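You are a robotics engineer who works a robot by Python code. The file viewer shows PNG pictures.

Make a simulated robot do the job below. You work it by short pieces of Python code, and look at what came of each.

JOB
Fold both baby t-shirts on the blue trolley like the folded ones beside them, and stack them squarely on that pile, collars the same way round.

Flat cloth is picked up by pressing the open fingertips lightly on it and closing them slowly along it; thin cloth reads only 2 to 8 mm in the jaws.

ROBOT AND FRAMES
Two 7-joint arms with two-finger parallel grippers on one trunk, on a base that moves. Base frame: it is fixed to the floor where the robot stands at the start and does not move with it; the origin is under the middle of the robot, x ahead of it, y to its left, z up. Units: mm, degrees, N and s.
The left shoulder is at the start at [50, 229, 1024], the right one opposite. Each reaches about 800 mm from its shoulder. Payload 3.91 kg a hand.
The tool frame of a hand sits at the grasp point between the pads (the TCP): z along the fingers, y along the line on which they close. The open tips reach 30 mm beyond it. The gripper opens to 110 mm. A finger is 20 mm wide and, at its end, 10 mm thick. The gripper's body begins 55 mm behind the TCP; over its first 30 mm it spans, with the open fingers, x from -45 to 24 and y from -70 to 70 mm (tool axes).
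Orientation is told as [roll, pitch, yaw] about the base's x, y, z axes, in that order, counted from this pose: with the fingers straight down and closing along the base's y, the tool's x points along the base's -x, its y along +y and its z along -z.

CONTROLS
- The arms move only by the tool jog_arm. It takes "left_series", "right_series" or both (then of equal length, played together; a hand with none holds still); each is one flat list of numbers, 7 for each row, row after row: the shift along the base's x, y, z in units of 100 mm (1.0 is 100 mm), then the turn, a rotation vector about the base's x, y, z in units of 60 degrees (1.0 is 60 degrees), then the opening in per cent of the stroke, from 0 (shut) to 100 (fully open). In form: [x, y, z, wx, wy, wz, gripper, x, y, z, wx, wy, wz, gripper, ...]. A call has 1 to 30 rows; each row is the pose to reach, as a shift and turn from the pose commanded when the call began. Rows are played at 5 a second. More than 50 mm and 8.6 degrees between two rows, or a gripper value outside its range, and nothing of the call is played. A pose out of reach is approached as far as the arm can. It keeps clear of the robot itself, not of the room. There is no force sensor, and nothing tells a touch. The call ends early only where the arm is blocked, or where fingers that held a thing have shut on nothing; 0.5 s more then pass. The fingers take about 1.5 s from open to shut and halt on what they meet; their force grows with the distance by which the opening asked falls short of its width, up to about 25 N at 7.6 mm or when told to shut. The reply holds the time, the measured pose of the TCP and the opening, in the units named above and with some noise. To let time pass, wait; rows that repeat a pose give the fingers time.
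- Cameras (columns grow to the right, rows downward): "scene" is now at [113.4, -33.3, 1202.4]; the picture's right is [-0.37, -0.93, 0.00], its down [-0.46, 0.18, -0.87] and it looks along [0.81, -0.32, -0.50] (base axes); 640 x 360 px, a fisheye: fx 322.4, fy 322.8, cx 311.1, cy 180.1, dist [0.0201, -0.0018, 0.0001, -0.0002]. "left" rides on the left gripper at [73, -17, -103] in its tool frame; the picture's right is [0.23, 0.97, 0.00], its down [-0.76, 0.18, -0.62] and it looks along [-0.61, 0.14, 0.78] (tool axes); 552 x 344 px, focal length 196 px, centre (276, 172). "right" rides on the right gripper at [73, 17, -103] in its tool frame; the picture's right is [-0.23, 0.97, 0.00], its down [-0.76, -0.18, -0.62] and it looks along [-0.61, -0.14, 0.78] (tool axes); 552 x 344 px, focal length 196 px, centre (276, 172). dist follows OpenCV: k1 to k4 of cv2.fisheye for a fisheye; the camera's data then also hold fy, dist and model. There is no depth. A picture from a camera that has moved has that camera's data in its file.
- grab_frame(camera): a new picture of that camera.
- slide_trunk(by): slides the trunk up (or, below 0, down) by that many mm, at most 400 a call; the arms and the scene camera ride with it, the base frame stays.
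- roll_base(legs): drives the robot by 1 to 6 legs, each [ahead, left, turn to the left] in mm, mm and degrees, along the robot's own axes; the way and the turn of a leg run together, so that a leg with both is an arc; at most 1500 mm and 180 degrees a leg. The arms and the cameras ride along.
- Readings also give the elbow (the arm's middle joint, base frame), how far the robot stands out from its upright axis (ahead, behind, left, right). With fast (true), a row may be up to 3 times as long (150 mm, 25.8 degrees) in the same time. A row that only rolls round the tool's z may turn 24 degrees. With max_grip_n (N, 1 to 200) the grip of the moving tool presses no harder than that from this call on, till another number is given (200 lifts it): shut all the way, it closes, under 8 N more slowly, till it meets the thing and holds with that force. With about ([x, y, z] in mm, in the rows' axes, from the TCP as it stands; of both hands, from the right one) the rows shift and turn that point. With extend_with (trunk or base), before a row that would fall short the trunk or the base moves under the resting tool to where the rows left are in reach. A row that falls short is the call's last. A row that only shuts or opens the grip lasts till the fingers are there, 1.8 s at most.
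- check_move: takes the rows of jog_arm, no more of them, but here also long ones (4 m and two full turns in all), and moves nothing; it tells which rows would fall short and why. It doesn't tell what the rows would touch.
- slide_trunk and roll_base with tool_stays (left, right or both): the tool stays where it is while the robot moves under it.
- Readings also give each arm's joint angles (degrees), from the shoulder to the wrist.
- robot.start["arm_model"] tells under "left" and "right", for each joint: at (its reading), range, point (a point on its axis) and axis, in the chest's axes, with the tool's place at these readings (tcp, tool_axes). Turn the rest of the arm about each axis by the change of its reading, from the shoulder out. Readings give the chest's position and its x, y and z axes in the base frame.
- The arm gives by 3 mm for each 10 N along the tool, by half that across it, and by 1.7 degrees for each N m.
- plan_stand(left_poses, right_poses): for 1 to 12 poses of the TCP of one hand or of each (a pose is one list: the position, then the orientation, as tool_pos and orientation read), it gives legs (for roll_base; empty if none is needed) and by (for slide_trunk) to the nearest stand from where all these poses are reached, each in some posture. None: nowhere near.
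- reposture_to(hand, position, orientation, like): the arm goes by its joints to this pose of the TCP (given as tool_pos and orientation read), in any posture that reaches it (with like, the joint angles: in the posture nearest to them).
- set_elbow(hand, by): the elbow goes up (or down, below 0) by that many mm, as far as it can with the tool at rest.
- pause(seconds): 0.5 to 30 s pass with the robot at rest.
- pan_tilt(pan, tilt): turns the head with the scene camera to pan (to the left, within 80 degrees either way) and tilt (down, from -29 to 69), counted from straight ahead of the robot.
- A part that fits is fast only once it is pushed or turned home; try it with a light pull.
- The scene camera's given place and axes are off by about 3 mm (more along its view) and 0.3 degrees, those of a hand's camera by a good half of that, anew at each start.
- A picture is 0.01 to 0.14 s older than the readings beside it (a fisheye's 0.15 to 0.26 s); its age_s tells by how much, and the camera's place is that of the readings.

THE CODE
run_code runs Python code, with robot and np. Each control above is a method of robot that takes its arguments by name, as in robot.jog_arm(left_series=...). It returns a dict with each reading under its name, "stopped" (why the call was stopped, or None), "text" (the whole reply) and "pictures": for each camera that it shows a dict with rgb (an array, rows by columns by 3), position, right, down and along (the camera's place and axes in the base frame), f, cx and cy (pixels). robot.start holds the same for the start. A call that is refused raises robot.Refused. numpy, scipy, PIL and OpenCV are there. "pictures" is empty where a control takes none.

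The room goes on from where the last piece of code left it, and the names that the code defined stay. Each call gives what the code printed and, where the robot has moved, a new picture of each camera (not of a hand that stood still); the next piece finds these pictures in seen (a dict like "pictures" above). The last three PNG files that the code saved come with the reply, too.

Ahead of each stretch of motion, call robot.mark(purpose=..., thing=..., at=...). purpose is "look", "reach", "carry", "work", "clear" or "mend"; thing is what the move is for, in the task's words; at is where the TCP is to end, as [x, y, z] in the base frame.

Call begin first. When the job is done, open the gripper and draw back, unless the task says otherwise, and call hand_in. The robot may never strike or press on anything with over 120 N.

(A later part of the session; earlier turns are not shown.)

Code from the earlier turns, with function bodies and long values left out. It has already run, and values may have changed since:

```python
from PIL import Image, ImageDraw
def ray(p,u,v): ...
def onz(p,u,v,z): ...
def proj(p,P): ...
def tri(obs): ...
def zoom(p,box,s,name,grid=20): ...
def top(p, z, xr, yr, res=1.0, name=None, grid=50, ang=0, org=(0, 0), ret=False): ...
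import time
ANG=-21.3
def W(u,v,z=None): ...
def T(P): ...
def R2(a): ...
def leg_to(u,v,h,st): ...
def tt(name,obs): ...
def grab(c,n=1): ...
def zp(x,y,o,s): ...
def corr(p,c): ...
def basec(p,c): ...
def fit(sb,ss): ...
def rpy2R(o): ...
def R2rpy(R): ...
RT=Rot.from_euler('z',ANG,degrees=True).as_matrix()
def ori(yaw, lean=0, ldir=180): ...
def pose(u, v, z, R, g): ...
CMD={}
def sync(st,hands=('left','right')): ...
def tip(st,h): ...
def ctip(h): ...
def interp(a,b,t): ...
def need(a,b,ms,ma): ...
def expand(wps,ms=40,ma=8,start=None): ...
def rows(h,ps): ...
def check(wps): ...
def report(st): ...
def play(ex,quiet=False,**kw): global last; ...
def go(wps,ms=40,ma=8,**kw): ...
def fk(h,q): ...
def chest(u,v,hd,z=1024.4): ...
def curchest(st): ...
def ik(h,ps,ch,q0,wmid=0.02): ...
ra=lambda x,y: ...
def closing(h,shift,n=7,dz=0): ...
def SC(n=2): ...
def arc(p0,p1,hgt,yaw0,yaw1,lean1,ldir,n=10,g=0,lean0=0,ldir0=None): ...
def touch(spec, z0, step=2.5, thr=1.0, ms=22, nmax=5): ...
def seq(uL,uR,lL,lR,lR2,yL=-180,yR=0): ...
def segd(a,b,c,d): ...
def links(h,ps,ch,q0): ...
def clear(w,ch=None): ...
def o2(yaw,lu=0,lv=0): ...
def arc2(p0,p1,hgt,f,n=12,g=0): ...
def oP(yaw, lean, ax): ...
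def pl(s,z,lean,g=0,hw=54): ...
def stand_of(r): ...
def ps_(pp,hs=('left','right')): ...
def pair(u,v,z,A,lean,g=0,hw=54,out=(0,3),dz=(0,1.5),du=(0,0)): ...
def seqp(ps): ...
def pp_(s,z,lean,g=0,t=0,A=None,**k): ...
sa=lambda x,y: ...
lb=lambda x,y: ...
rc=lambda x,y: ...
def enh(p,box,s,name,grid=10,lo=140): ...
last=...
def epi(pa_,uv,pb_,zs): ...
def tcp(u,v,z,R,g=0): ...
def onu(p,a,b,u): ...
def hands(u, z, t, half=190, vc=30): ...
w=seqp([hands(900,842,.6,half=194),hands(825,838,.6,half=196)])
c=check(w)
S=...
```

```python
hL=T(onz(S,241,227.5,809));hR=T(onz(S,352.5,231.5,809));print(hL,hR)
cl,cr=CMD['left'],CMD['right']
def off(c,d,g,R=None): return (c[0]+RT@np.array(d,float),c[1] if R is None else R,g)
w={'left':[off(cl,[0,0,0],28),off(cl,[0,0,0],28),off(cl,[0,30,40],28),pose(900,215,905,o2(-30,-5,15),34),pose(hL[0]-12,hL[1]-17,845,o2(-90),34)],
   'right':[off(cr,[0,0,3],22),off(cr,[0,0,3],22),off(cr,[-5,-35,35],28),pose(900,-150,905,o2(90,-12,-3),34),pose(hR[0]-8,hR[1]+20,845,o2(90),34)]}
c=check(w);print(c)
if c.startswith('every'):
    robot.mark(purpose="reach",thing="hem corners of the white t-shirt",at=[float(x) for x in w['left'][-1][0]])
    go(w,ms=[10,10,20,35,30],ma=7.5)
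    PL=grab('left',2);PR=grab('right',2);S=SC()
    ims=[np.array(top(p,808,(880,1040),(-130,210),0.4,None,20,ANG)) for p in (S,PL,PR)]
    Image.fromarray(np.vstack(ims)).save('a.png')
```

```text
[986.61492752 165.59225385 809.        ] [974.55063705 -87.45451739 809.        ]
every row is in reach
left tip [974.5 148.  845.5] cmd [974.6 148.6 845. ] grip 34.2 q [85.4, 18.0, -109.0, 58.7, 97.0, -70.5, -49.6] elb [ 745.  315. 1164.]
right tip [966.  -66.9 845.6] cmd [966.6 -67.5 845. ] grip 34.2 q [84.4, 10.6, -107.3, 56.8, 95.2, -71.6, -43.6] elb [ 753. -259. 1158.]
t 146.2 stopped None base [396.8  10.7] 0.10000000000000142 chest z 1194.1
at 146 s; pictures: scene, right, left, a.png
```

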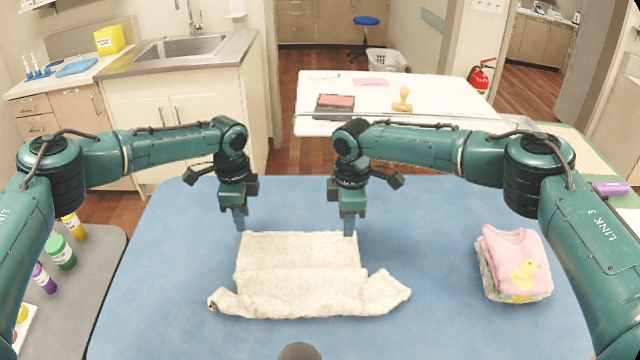

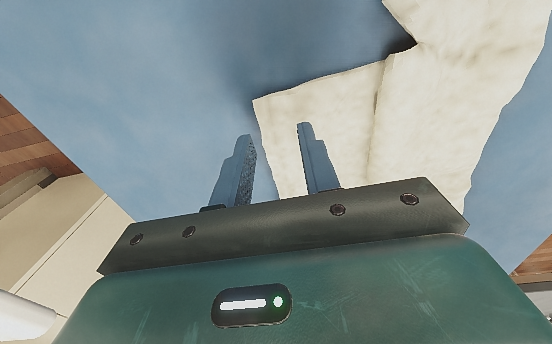

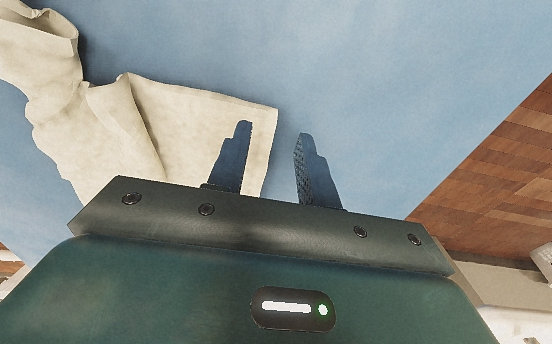

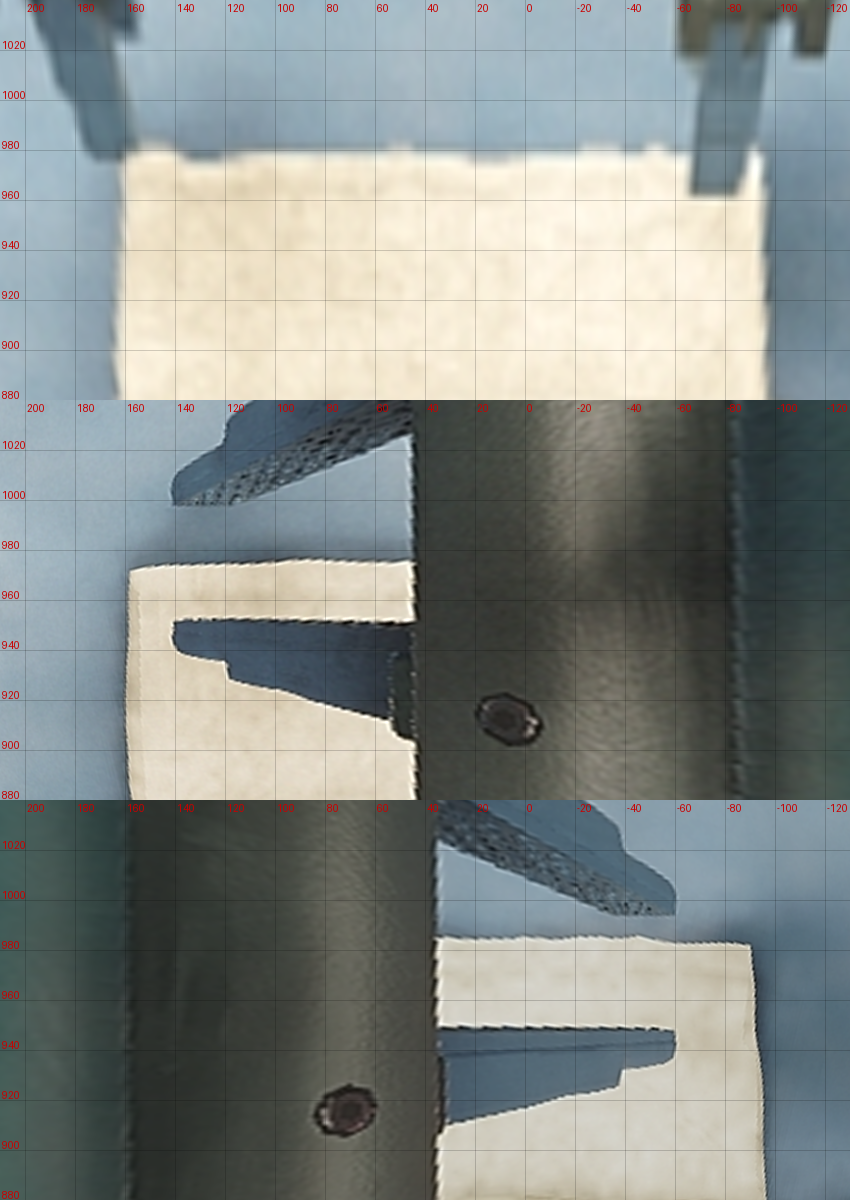

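```python
touch({'left':(966,143,o2(-90,2,0),34),'right':(972,-75,o2(90,2,0),34)},{'left':802,'right':804},ms=16,step=2)
robot.mark(purpose="work",thing="pinch the hem corners of the white t-shirt",at=[float(x) for x in W(953,143,833)])
play({'left':closing('left',[-13,0]),'right':closing('right',[-13,0])})
zoom(grab('left'),(200,60,400,210),4,'a.png',0);zoom(grab('right'),(170,70,370,220),4,'b.png',0)
```

```text
{'left': (802, 1.4), 'right': (804, 1.9)}
left tip [965.7 142.4 803.4] cmd [966. 143. 802.] grip 33.9 q [80.8, 14.9, -110.4, 53.3, 97.8, -68.2, -51.6] elb [ 746.  298. 1141.]
right tip [971.7 -74.5 805.9] cmd [972. -75. 804.] grip 33.9 q [78.7, 6.9, -106.6, 45.8, 95.6, -70.9, -50.5] elb [ 750. -239. 1130.]
t 147.3 stopped None base [396.8  10.7] 0.10000000000000142 chest z 1195.9
left tip [952.5 142.5 803.9] cmd [953. 143. 802.] grip 3.6 q [81.5, 17.3, -110.7, 59.0, 96.6, -67.5, -48.3] elb [ 744.  311. 1144.]
right tip [959.4 -74.7 806.4] cmd [959. -75. 804.] grip 5.6 q [79.3, 9.5, -106.8, 51.9, 94.6, -70.3, -47.1] elb [ 750. -253. 1133.]
t 149.2 stopped None base [396.8  10.7] 0.10000000000000142 chest z 1195.8
at 150 s; pictures: scene, right, left, a.png, b.png
```

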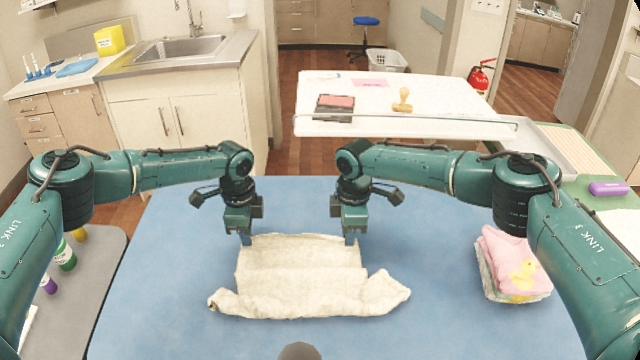

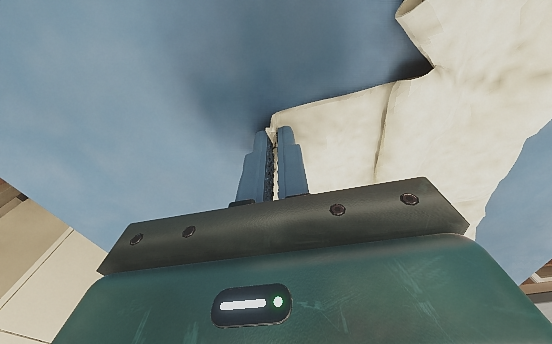

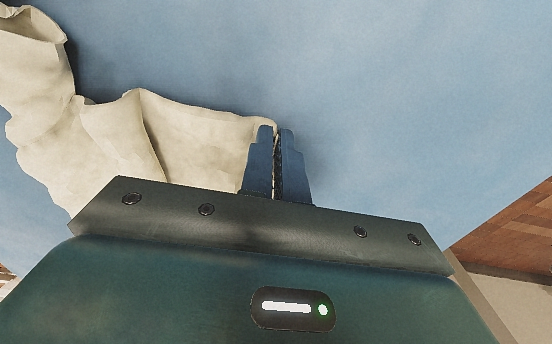

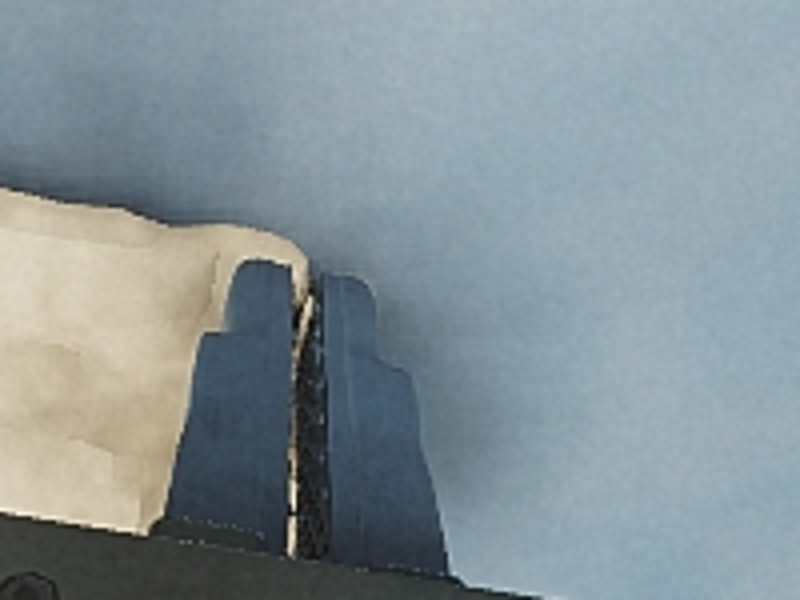

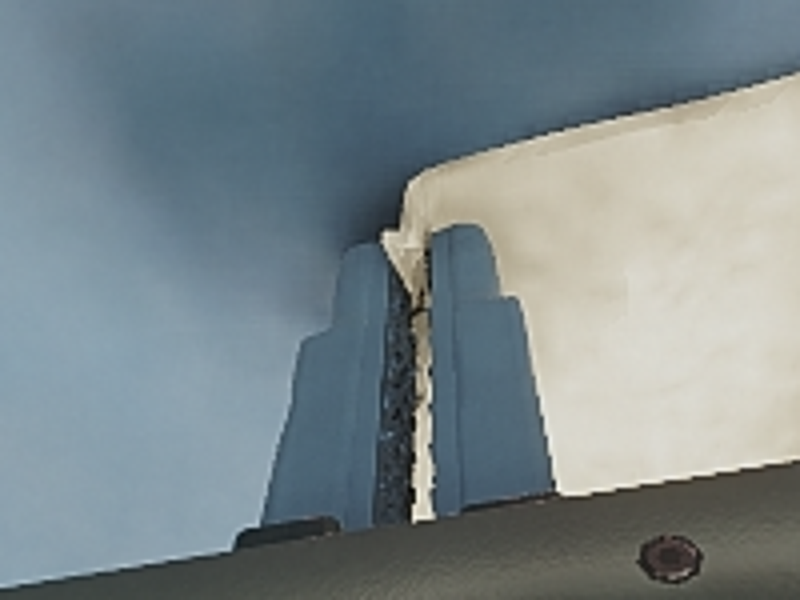

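```python
def hp(u,v,z,A,lean=0,g=0,hw=110,**k): return pair(u,v,z,A,lean,g,hw=hw,out=(0,0),dz=(0,2),du=(-3,3),**k)
w=seqp([hp(945,34,850,0,0,hw=109),hp(900,34,960,0,5),hp(865,34,1100,0,10),hp(870,34,1215,0,15)])
c=check(w);print(c)
if c.startswith('every'):
    robot.mark(purpose="work",thing="hang the white t-shirt by its hem",at=[float(x) for x in w['left'][-1][0]])
    go(w,ms=[20,32,36,32])
    time.sleep(2)
    S=SC(1);zoom(S,(150,50,450,300),4.4,'a.png',10);enh(S,(150,50,450,300),4.4,'b.png',10,lo=120)
```

```text
every row is in reach
left tip [ 866.6  144.  1215.7] cmd [ 867.  144. 1215.] grip 3.4 q [127.7, 34.1, -96.7, 95.0, 109.3, -94.6, -29.5] elb [ 660.  395. 1356.]
right tip [ 872.6  -75.6 1218.4] cmd [ 873.  -76. 1217.] grip 2.8 q [124.7, 25.6, -92.8, 89.6, 107.8, -95.8, -25.5] elb [ 685. -337. 1358.]
t 153.3 stopped None base [396.8  10.7] 0.10000000000000142 chest z 1194.3
at 156 s; pictures: scene, right, left, a.png, b.png
```

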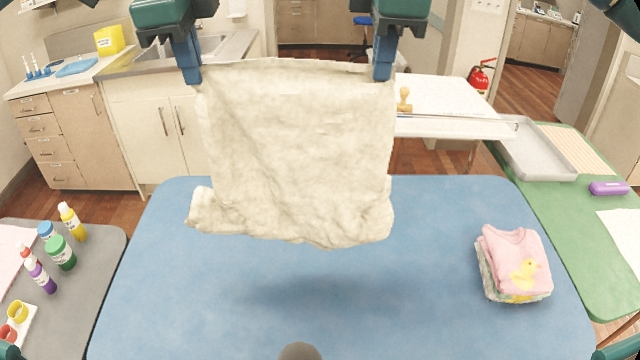

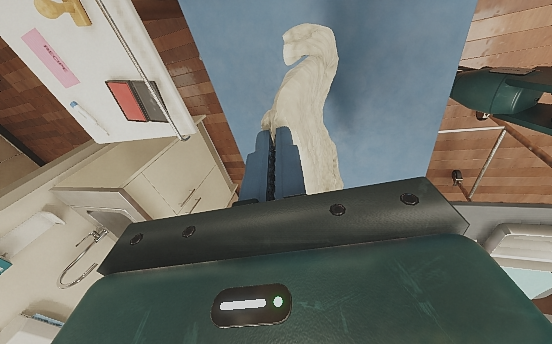

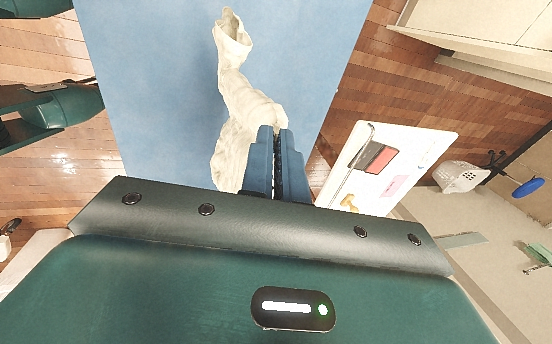

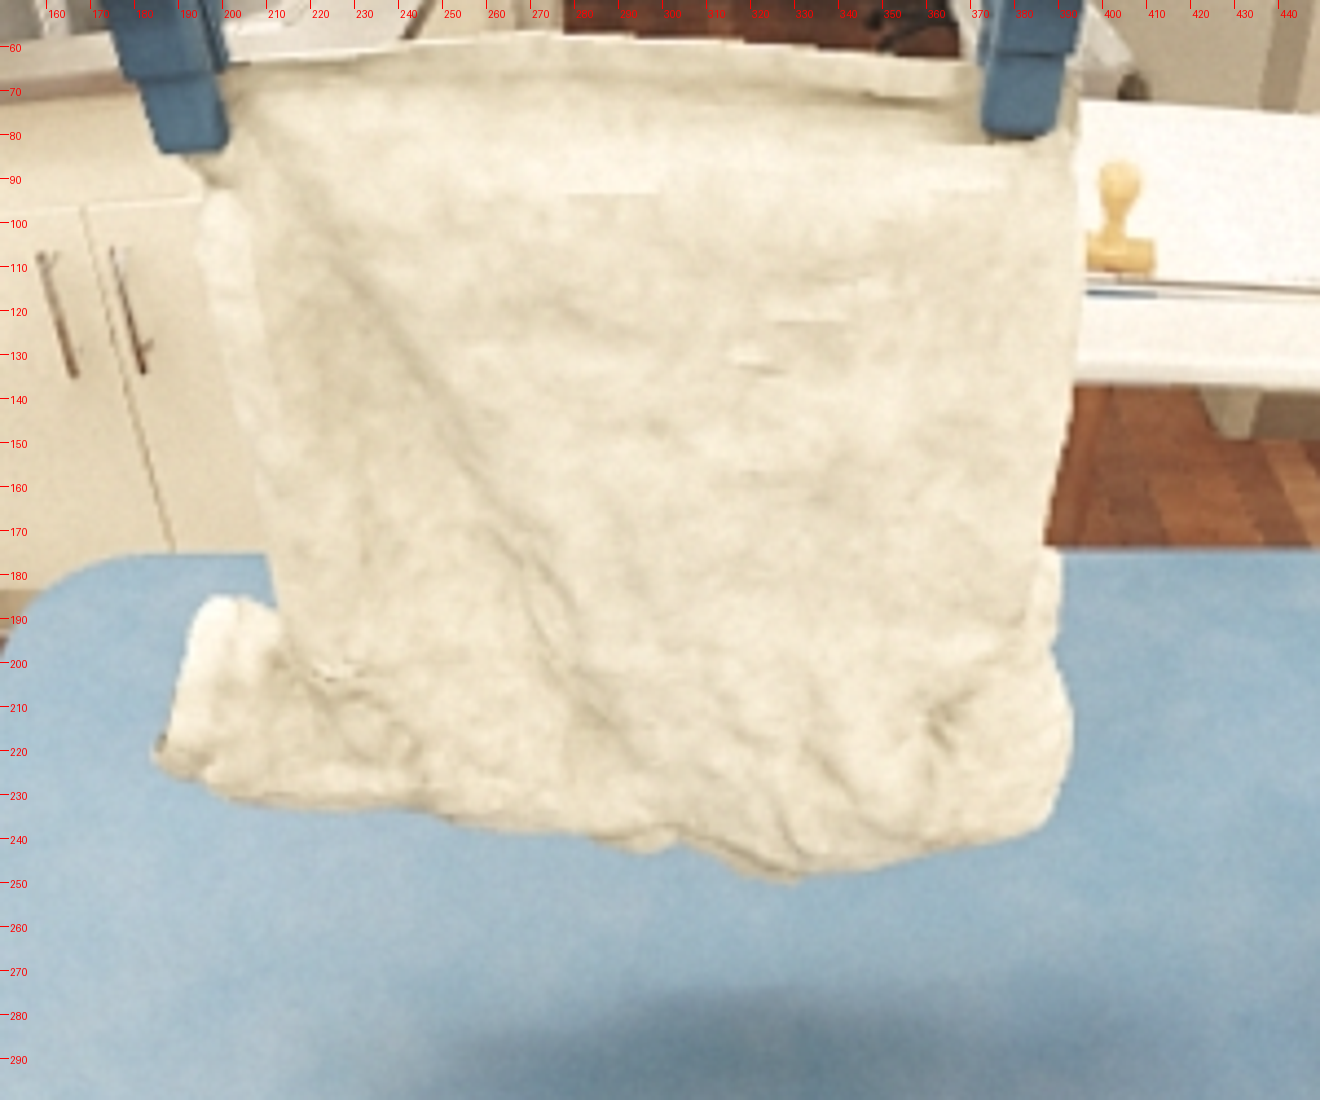

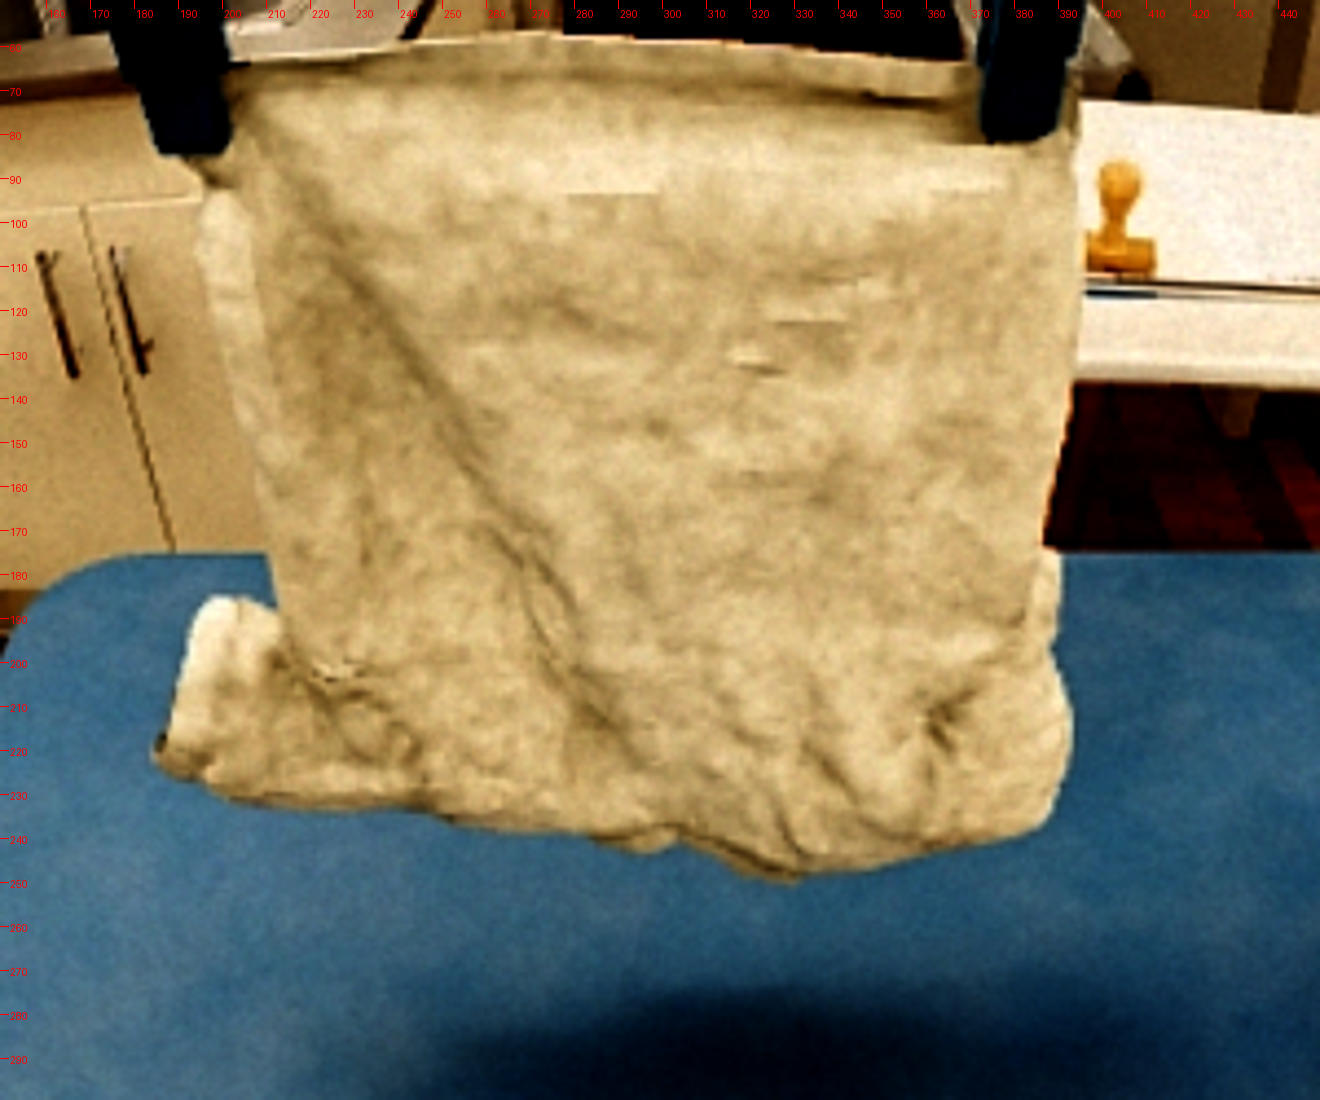

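```python
print(onu(S,330,250,850),onu(S,295,243,860),onu(S,185,222,850))
zs=[1290,1290,1180,1290,1180,1290,1180,1250,1240]
us=[870,870,870,870,870,870,870,870,870]
ex=seqp([hp(u,34,z,0,15) for u,z in zip(us,zs)])
c=check(ex);print(c)
if c.startswith('every'):
    robot.mark(purpose="work",thing="shake out the white t-shirt",at=[float(x) for x in ex['left'][-1][0]])
    play(ex,fast=True)
    time.sleep(3)
    S=SC(1);enh(S,(150,30,450,300),4.2,'a.png',10,lo=100)
    zoom(grab('right'),(200,0,400,200),4,'b.png',0);zoom(grab('left'),(150,0,350,200),4,'c.png',0)
```

```text
[850. -28. 906.] [860.  33. 913.] [850. 216. 975.]
every row is in reach
left tip [ 868.3  144.1 1240.3] cmd [ 867.  144. 1240.] grip 3.4 q [129.2, 32.7, -95.5, 91.0, 110.6, -97.2, -31.3] elb [ 658.  388. 1366.]
right tip [ 874.2  -76.7 1242.4] cmd [ 873.  -76. 1242.] grip 2.8 q [126.3, 24.4, -91.8, 85.7, 109.0, -98.3, -27.6] elb [ 682. -331. 1367.]
t 158.9 stopped None base [396.8  10.7] 0.10000000000000142 chest z 1195.2
at 160 s; pictures: scene, right, left, a.png, b.png, c.png
```

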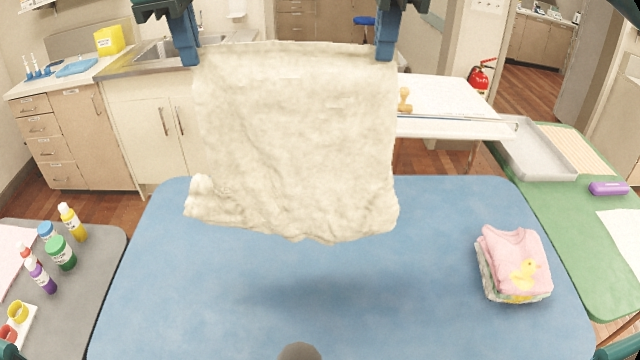

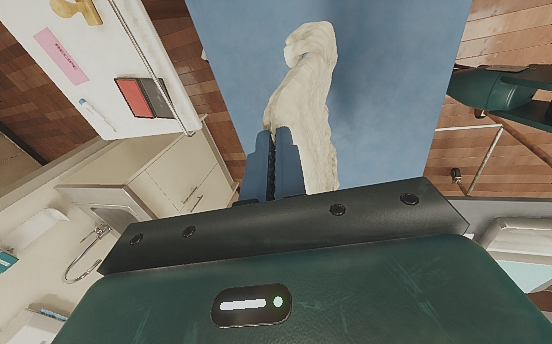

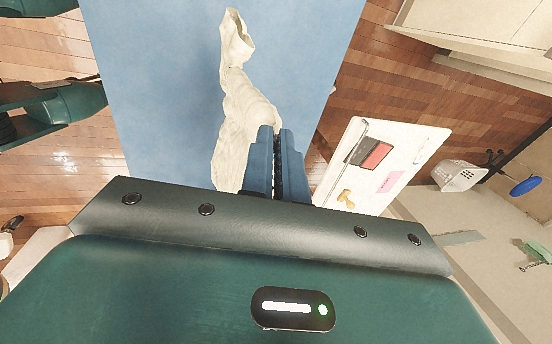

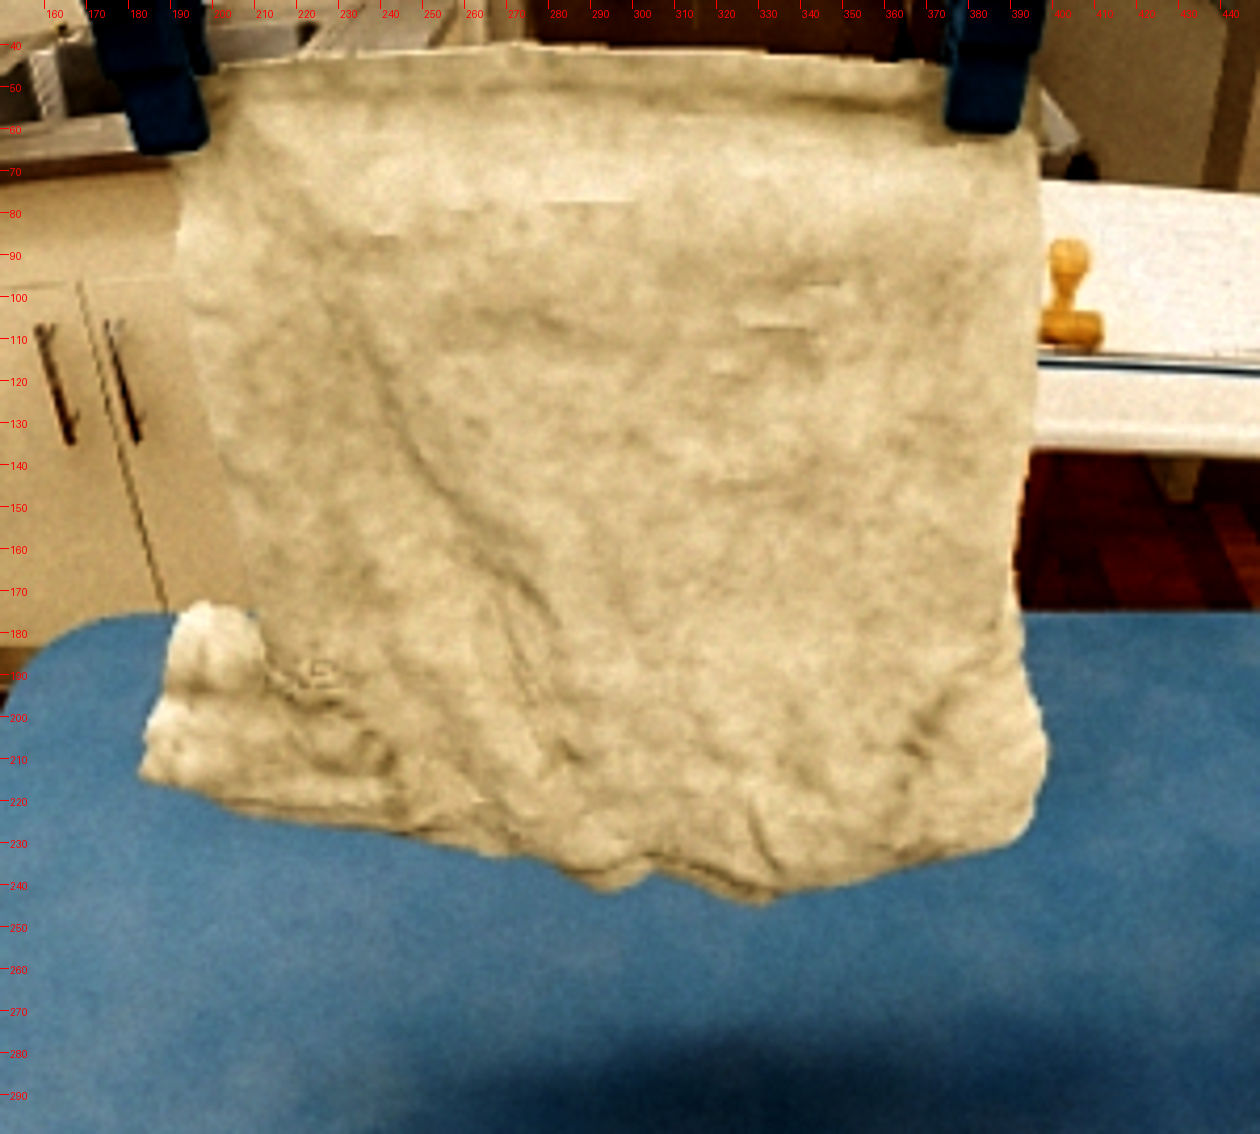

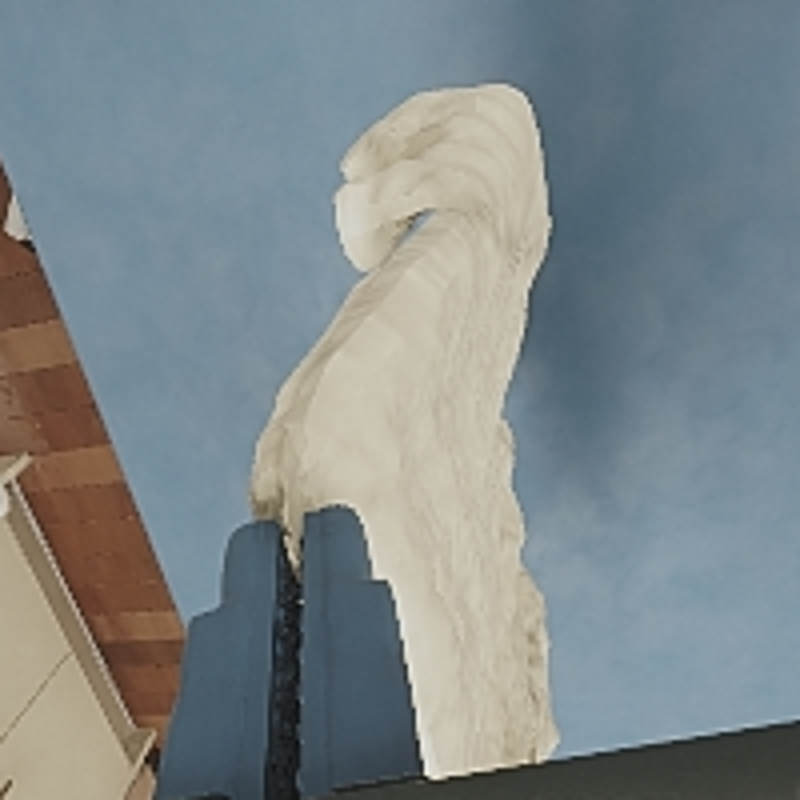

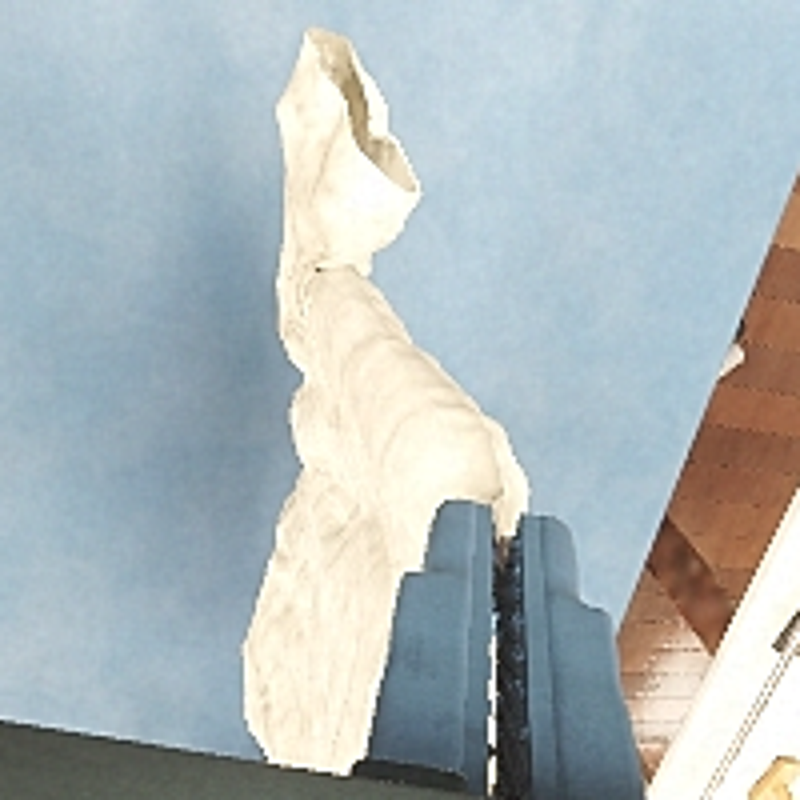

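```python
def hq(u,v,z,A=-90,lL=(0,0),lR=(0,0),g=0,hw=110):
    p=hp(u,v,z,A,0,g,hw);o={}
    for h,l,y in(('left',lL,-90),('right',lR,90)):
        tp=T(p[h][0]+30*p[h][1][:,2]);o[h]=pose(*tp,o2(y+A,*l),g)
    return o
w=seqp([hq(860,130,1205,-45,(-12,-5),(-10,-12)),hq(850,215,1165,-90,(-8,-8),(0,-24)),hq(850,205,1130,-90,(-8,-8),(0,-24)),hq(850,150,1080,-90,(-8,-6),(0,-20)),hq(850,60,1000,-90,(-10,0),(0,-16)),hq(850,-40,925,-90,(-14,6),(0,-12))])
c=check(w);print(c)
if c.startswith('every'):
    robot.mark(purpose="work",thing="lay the white t-shirt face down along the trolley",at=[float(x) for x in w['left'][-1][0]])
    go(w,ms=[26,22,15,20,24,24],ma=6)
    S=SC(1);enh(S,(150,170,450,360),4.8,'a.png',10,lo=100)
```

```text
every row is in reach
left tip [959.7 -36.6 926.3] cmd [960. -37. 925.] grip 3.4 q [90.7, 4.5, -102.0, 68.6, 84.5, -67.4, -113.1] elb [ 757.  242. 1193.]
right tip [739.1 -43.4 927.3] cmd [740. -43. 927.] grip 2.8 q [116.8, 24.5, -129.1, 123.3, 98.8, -43.1, 87.4] elb [ 710. -335. 1313.]
t 169.2 stopped None base [396.8  10.8] 0.10000000000000142 chest z 1194.0
at 170 s; pictures: scene, right, left, a.png
```

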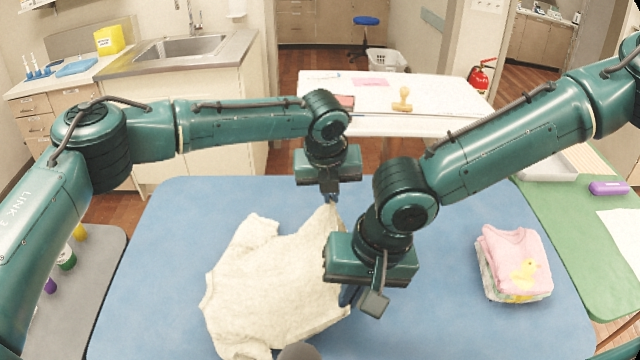

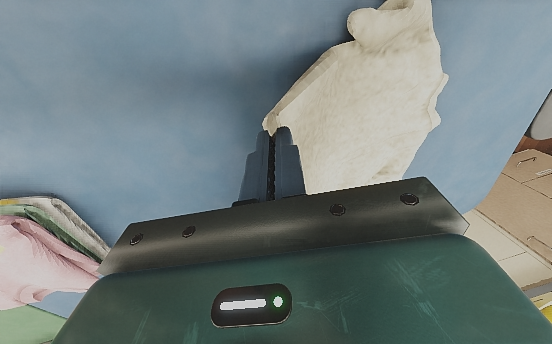

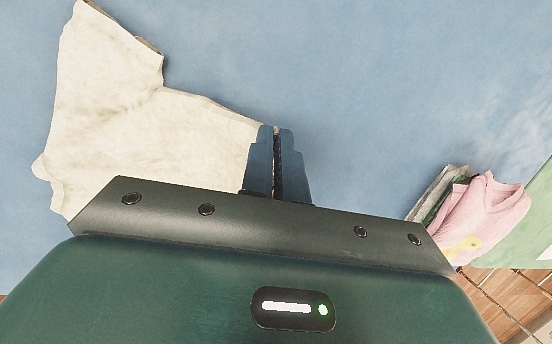

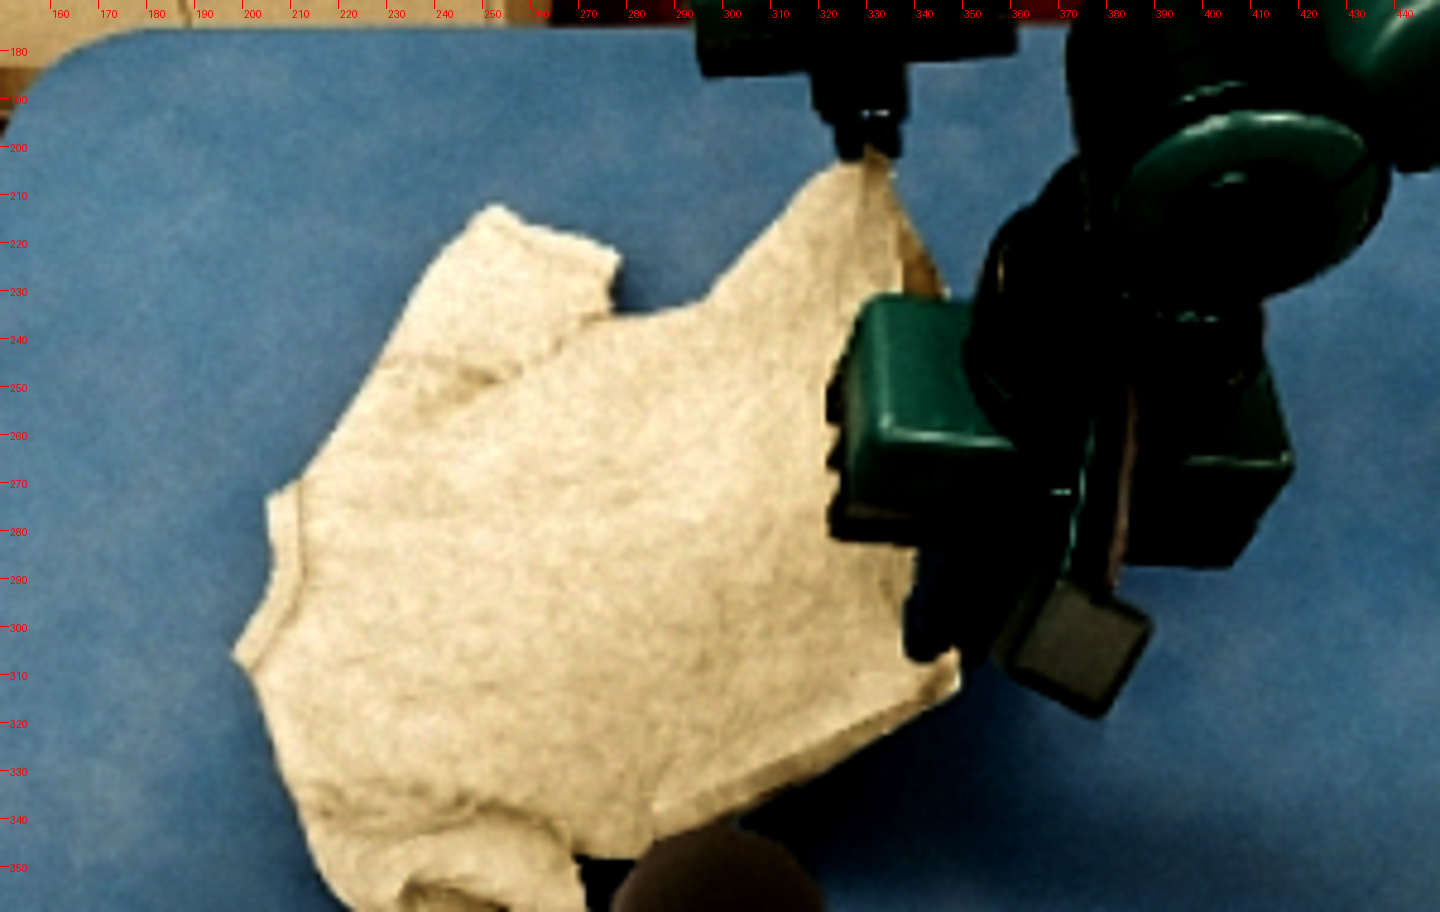

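```python
cF=T(onz(S,205,273,808));cN=T(onz(S,198,306,808));print(cF,cN,T(onz(S,253,212,808)))
last=robot.roll_base(legs=[leg_to(420,-60,ANG-1,last)]);sync(last);report(last)
uc=(cF[0]+cN[0])/2+3
w=seqp([hq(uc+5,-140,865,-90,(-12,2),(0,-12)),hq(uc,-175,822,-90,(-8,-6),(0,-16)),hq(uc,-182,812,-90,(-6,-8),(0,-16))])
c=check(w);print(c)
if c.startswith('every') and not last['stopped']:
    go(w,ms=[18,14,10],ma=6)
    S=SC(1);top(S,808,(620,1120),(-260,260),0.55,'a.png',50,ANG)
```

```text
[859.19332478 224.43483275 808.        ] [781.33892289 223.15012118 808.        ] [1037.02193768  143.98579785  808.        ]
left tip [ 982.4 -119.1  926.2] cmd [ 982.4 -119.1  926.2] grip 3.4 q [90.6, 4.4, -102.0, 68.6, 84.5, -67.5, -113.2] elb [ 785.  163. 1193.]
right tip [ 762.1 -121.   927.2] cmd [ 762.1 -121.   927.2] grip 2.8 q [116.8, 24.5, -129.1, 123.2, 98.8, -43.1, 87.3] elb [ 727. -412. 1313.]
t 171.3 stopped None base [422.5 -62.8] -1.0999999999999979 chest z 1193.8
every row is in reach
left tip [ 933.2 -179.5  812.3] cmd [ 933.3 -179.   812. ] grip 3.4 q [76.2, -22.7, -108.9, 32.9, 84.7, -75.6, -119.4] elb [ 741.   23. 1120.]
right tip [ 713.2 -184.2  814.2] cmd [ 713.3 -185.   814. ] grip 2.8 q [87.5, 45.5, -125.6, 128.4, 63.4, -46.9, 88.7] elb [ 690. -507. 1171.]
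t 174.7 stopped None base [422.5 -63.1] -1.0999999999999979 chest z 1192.7
at 175 s; pictures: scene, right, left, a.png
```

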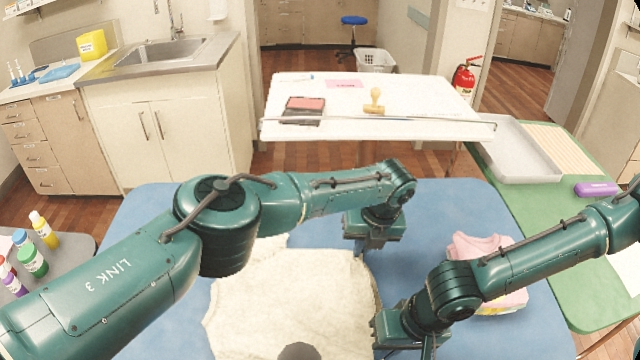

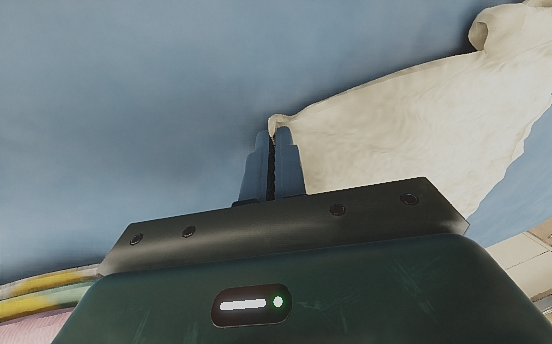

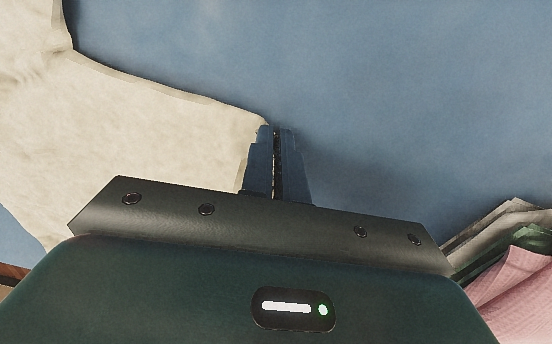

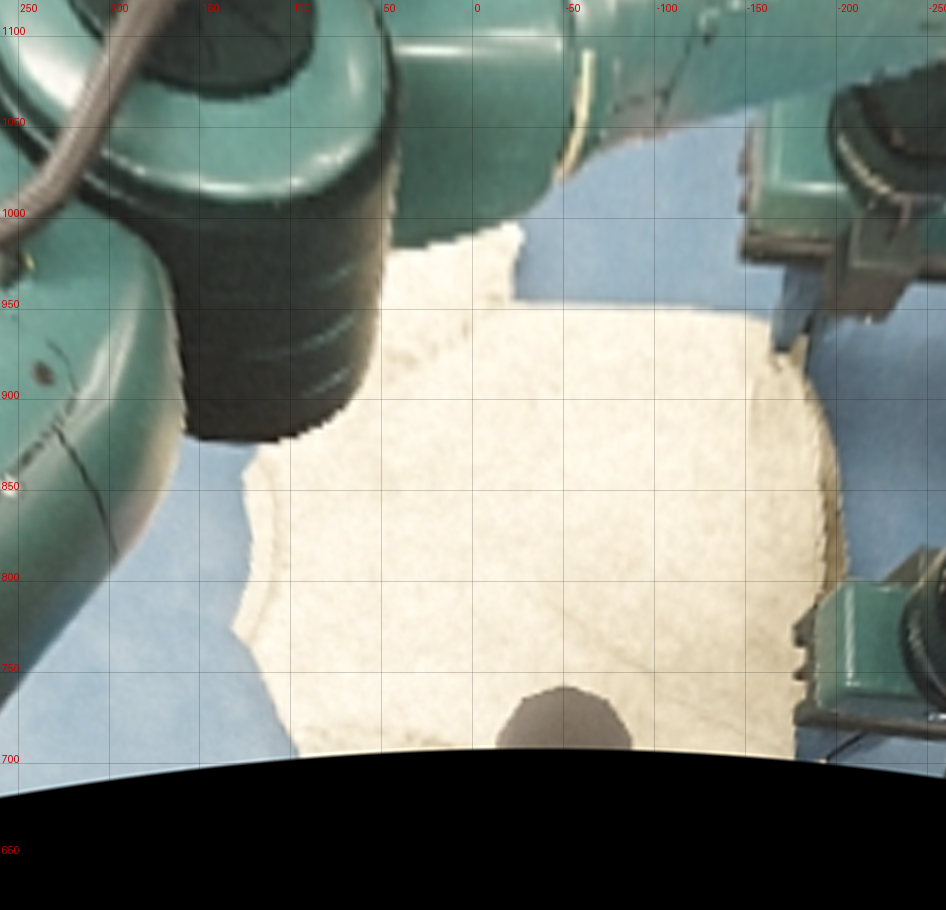

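```python
w=seqp([hq(uc,-194,814,-90,(-6,-3),(0,-8),g=24),hq(uc,-194,814,-90,(-6,-3),(0,-8),g=24),hq(uc,-220,817,-90,(-8,4),(0,-4),g=26),hq(uc,-215,880,-90,(-12,8),(0,-4),g=34)])
w['left'].append(pose(900,130,1090,o2(-100),60));w['right'].append(pose(770,-230,1090,o2(80),40))
c=check(w);print(c)
if c.startswith('every'):
    robot.mark(purpose="clear",thing="hem of the white t-shirt",at=[float(x) for x in w['left'][-1][0]])
    go(w,ms=[6,10,12,28,40],ma=7.5)
    robot.mark(purpose="reach",thing="near sleeve and hem corner of the white t-shirt",at=[float(x) for x in W(850,120,950)])
    last=robot.slide_trunk(by=-170);sync(last)
    last=robot.roll_base(legs=[leg_to(372,-70,ANG-2,last)]);sync(last)
    last=robot.pan_tilt(pan=0,tilt=52);report(last)
    S=SC(3);top(S,808,(580,1100),(-260,200),0.5,'a.png',50,ANG)
```

```text
every row is in reach
left tip [ 900.3  129.4 1090.5] cmd [ 900.  130. 1090.] grip 60.8 q [110.3, 42.9, -97.0, 94.9, 105.4, -95.4, -47.1] elb [ 705.  356. 1276.]
right tip [ 769.7 -229.3 1090.8] cmd [ 770. -230. 1090.] grip 40.6 q [120.3, 46.8, -100.6, 121.8, 113.8, -89.3, -8.0] elb [ 660. -509. 1306.]
t 179.3 stopped None base [422.6 -63.1] -1.0999999999999979 chest z 1194.5
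left tip [852.6 115.3 919.9] cmd [852.7 115.4 920.2] grip 60.8 q [110.4, 42.8, -96.9, 94.9, 105.4, -95.5, -47.2] elb [ 661.  345. 1105.]
right tip [ 716.6 -241.6  921.1] cmd [ 716.6 -241.7  921.4] grip 40.6 q [120.7, 46.8, -100.7, 121.7, 114.1, -89.4, -8.0] elb [ 602. -520. 1136.]
t 184.3 stopped None base [371.3 -72.9] -1.6999999999999993 chest z 1023.4
at 184 s; pictures: scene, right, left, a.png
```

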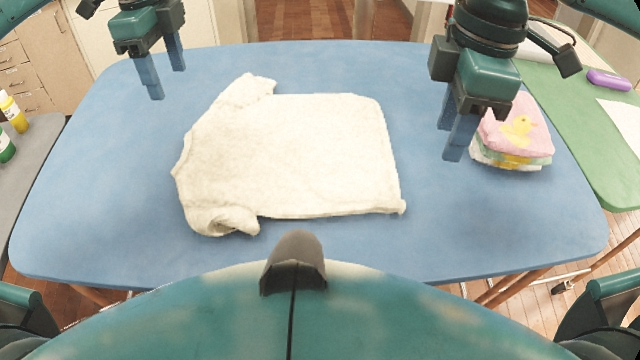

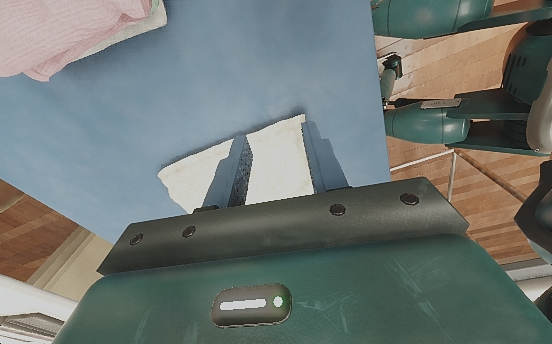

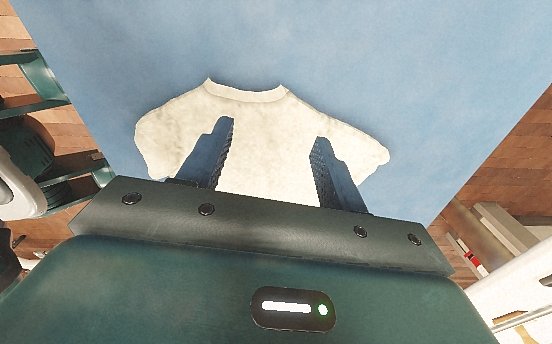

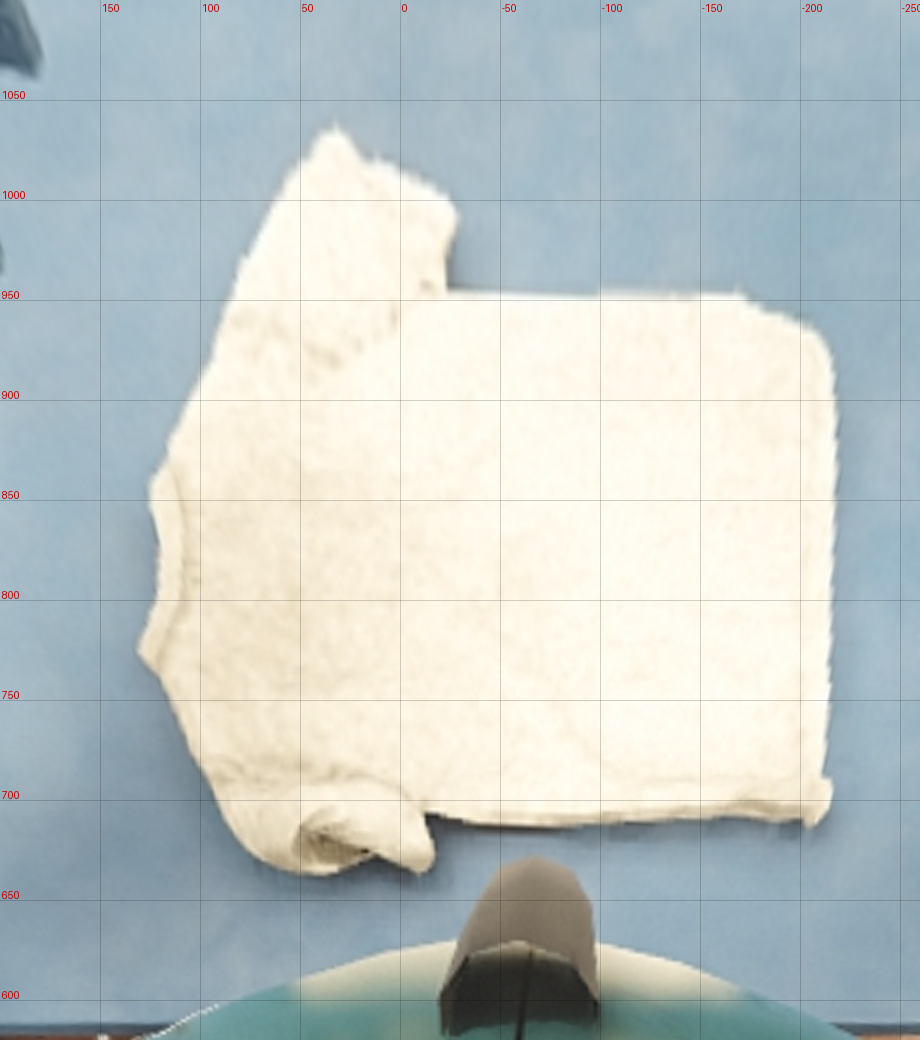

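```python
w={'left':[pose(672,45,872,o2(-90),60)],'right':[pose(702,-195,850,o2(90),34)]}
c=check(w);print(c)
if c.startswith('every'):
    go(w,ms=32)
    PL=grab('left',3);PR=grab('right',2)
    enh(PL,(170,20,410,200),6,'a.png',lo=90);enh(S,(180,180,290,250),11,'b.png',lo=120)
    top(PR,808,(660,780),(-240,-100),0.25,'c.png',20,ANG)
```

```text
every row is in reach
left tip [671.4  44.8 872.5] cmd [672.  45. 872.] grip 60.8 q [112.2, 42.6, -96.8, 133.8, 107.4, -85.0, 1.4] elb [ 659.  345. 1113.]
right tip [ 701.6 -195.4  849.9] cmd [ 702. -195.  850.] grip 34.7 q [112.2, 38.5, -103.7, 126.3, 104.3, -80.4, -7.4] elb [ 644. -486. 1115.]
t 186.3 stopped None base [371.3 -72.9] -1.6999999999999993 chest z 1023.6
at 186 s; pictures: scene, right, left, a.png, b.png, c.png
```

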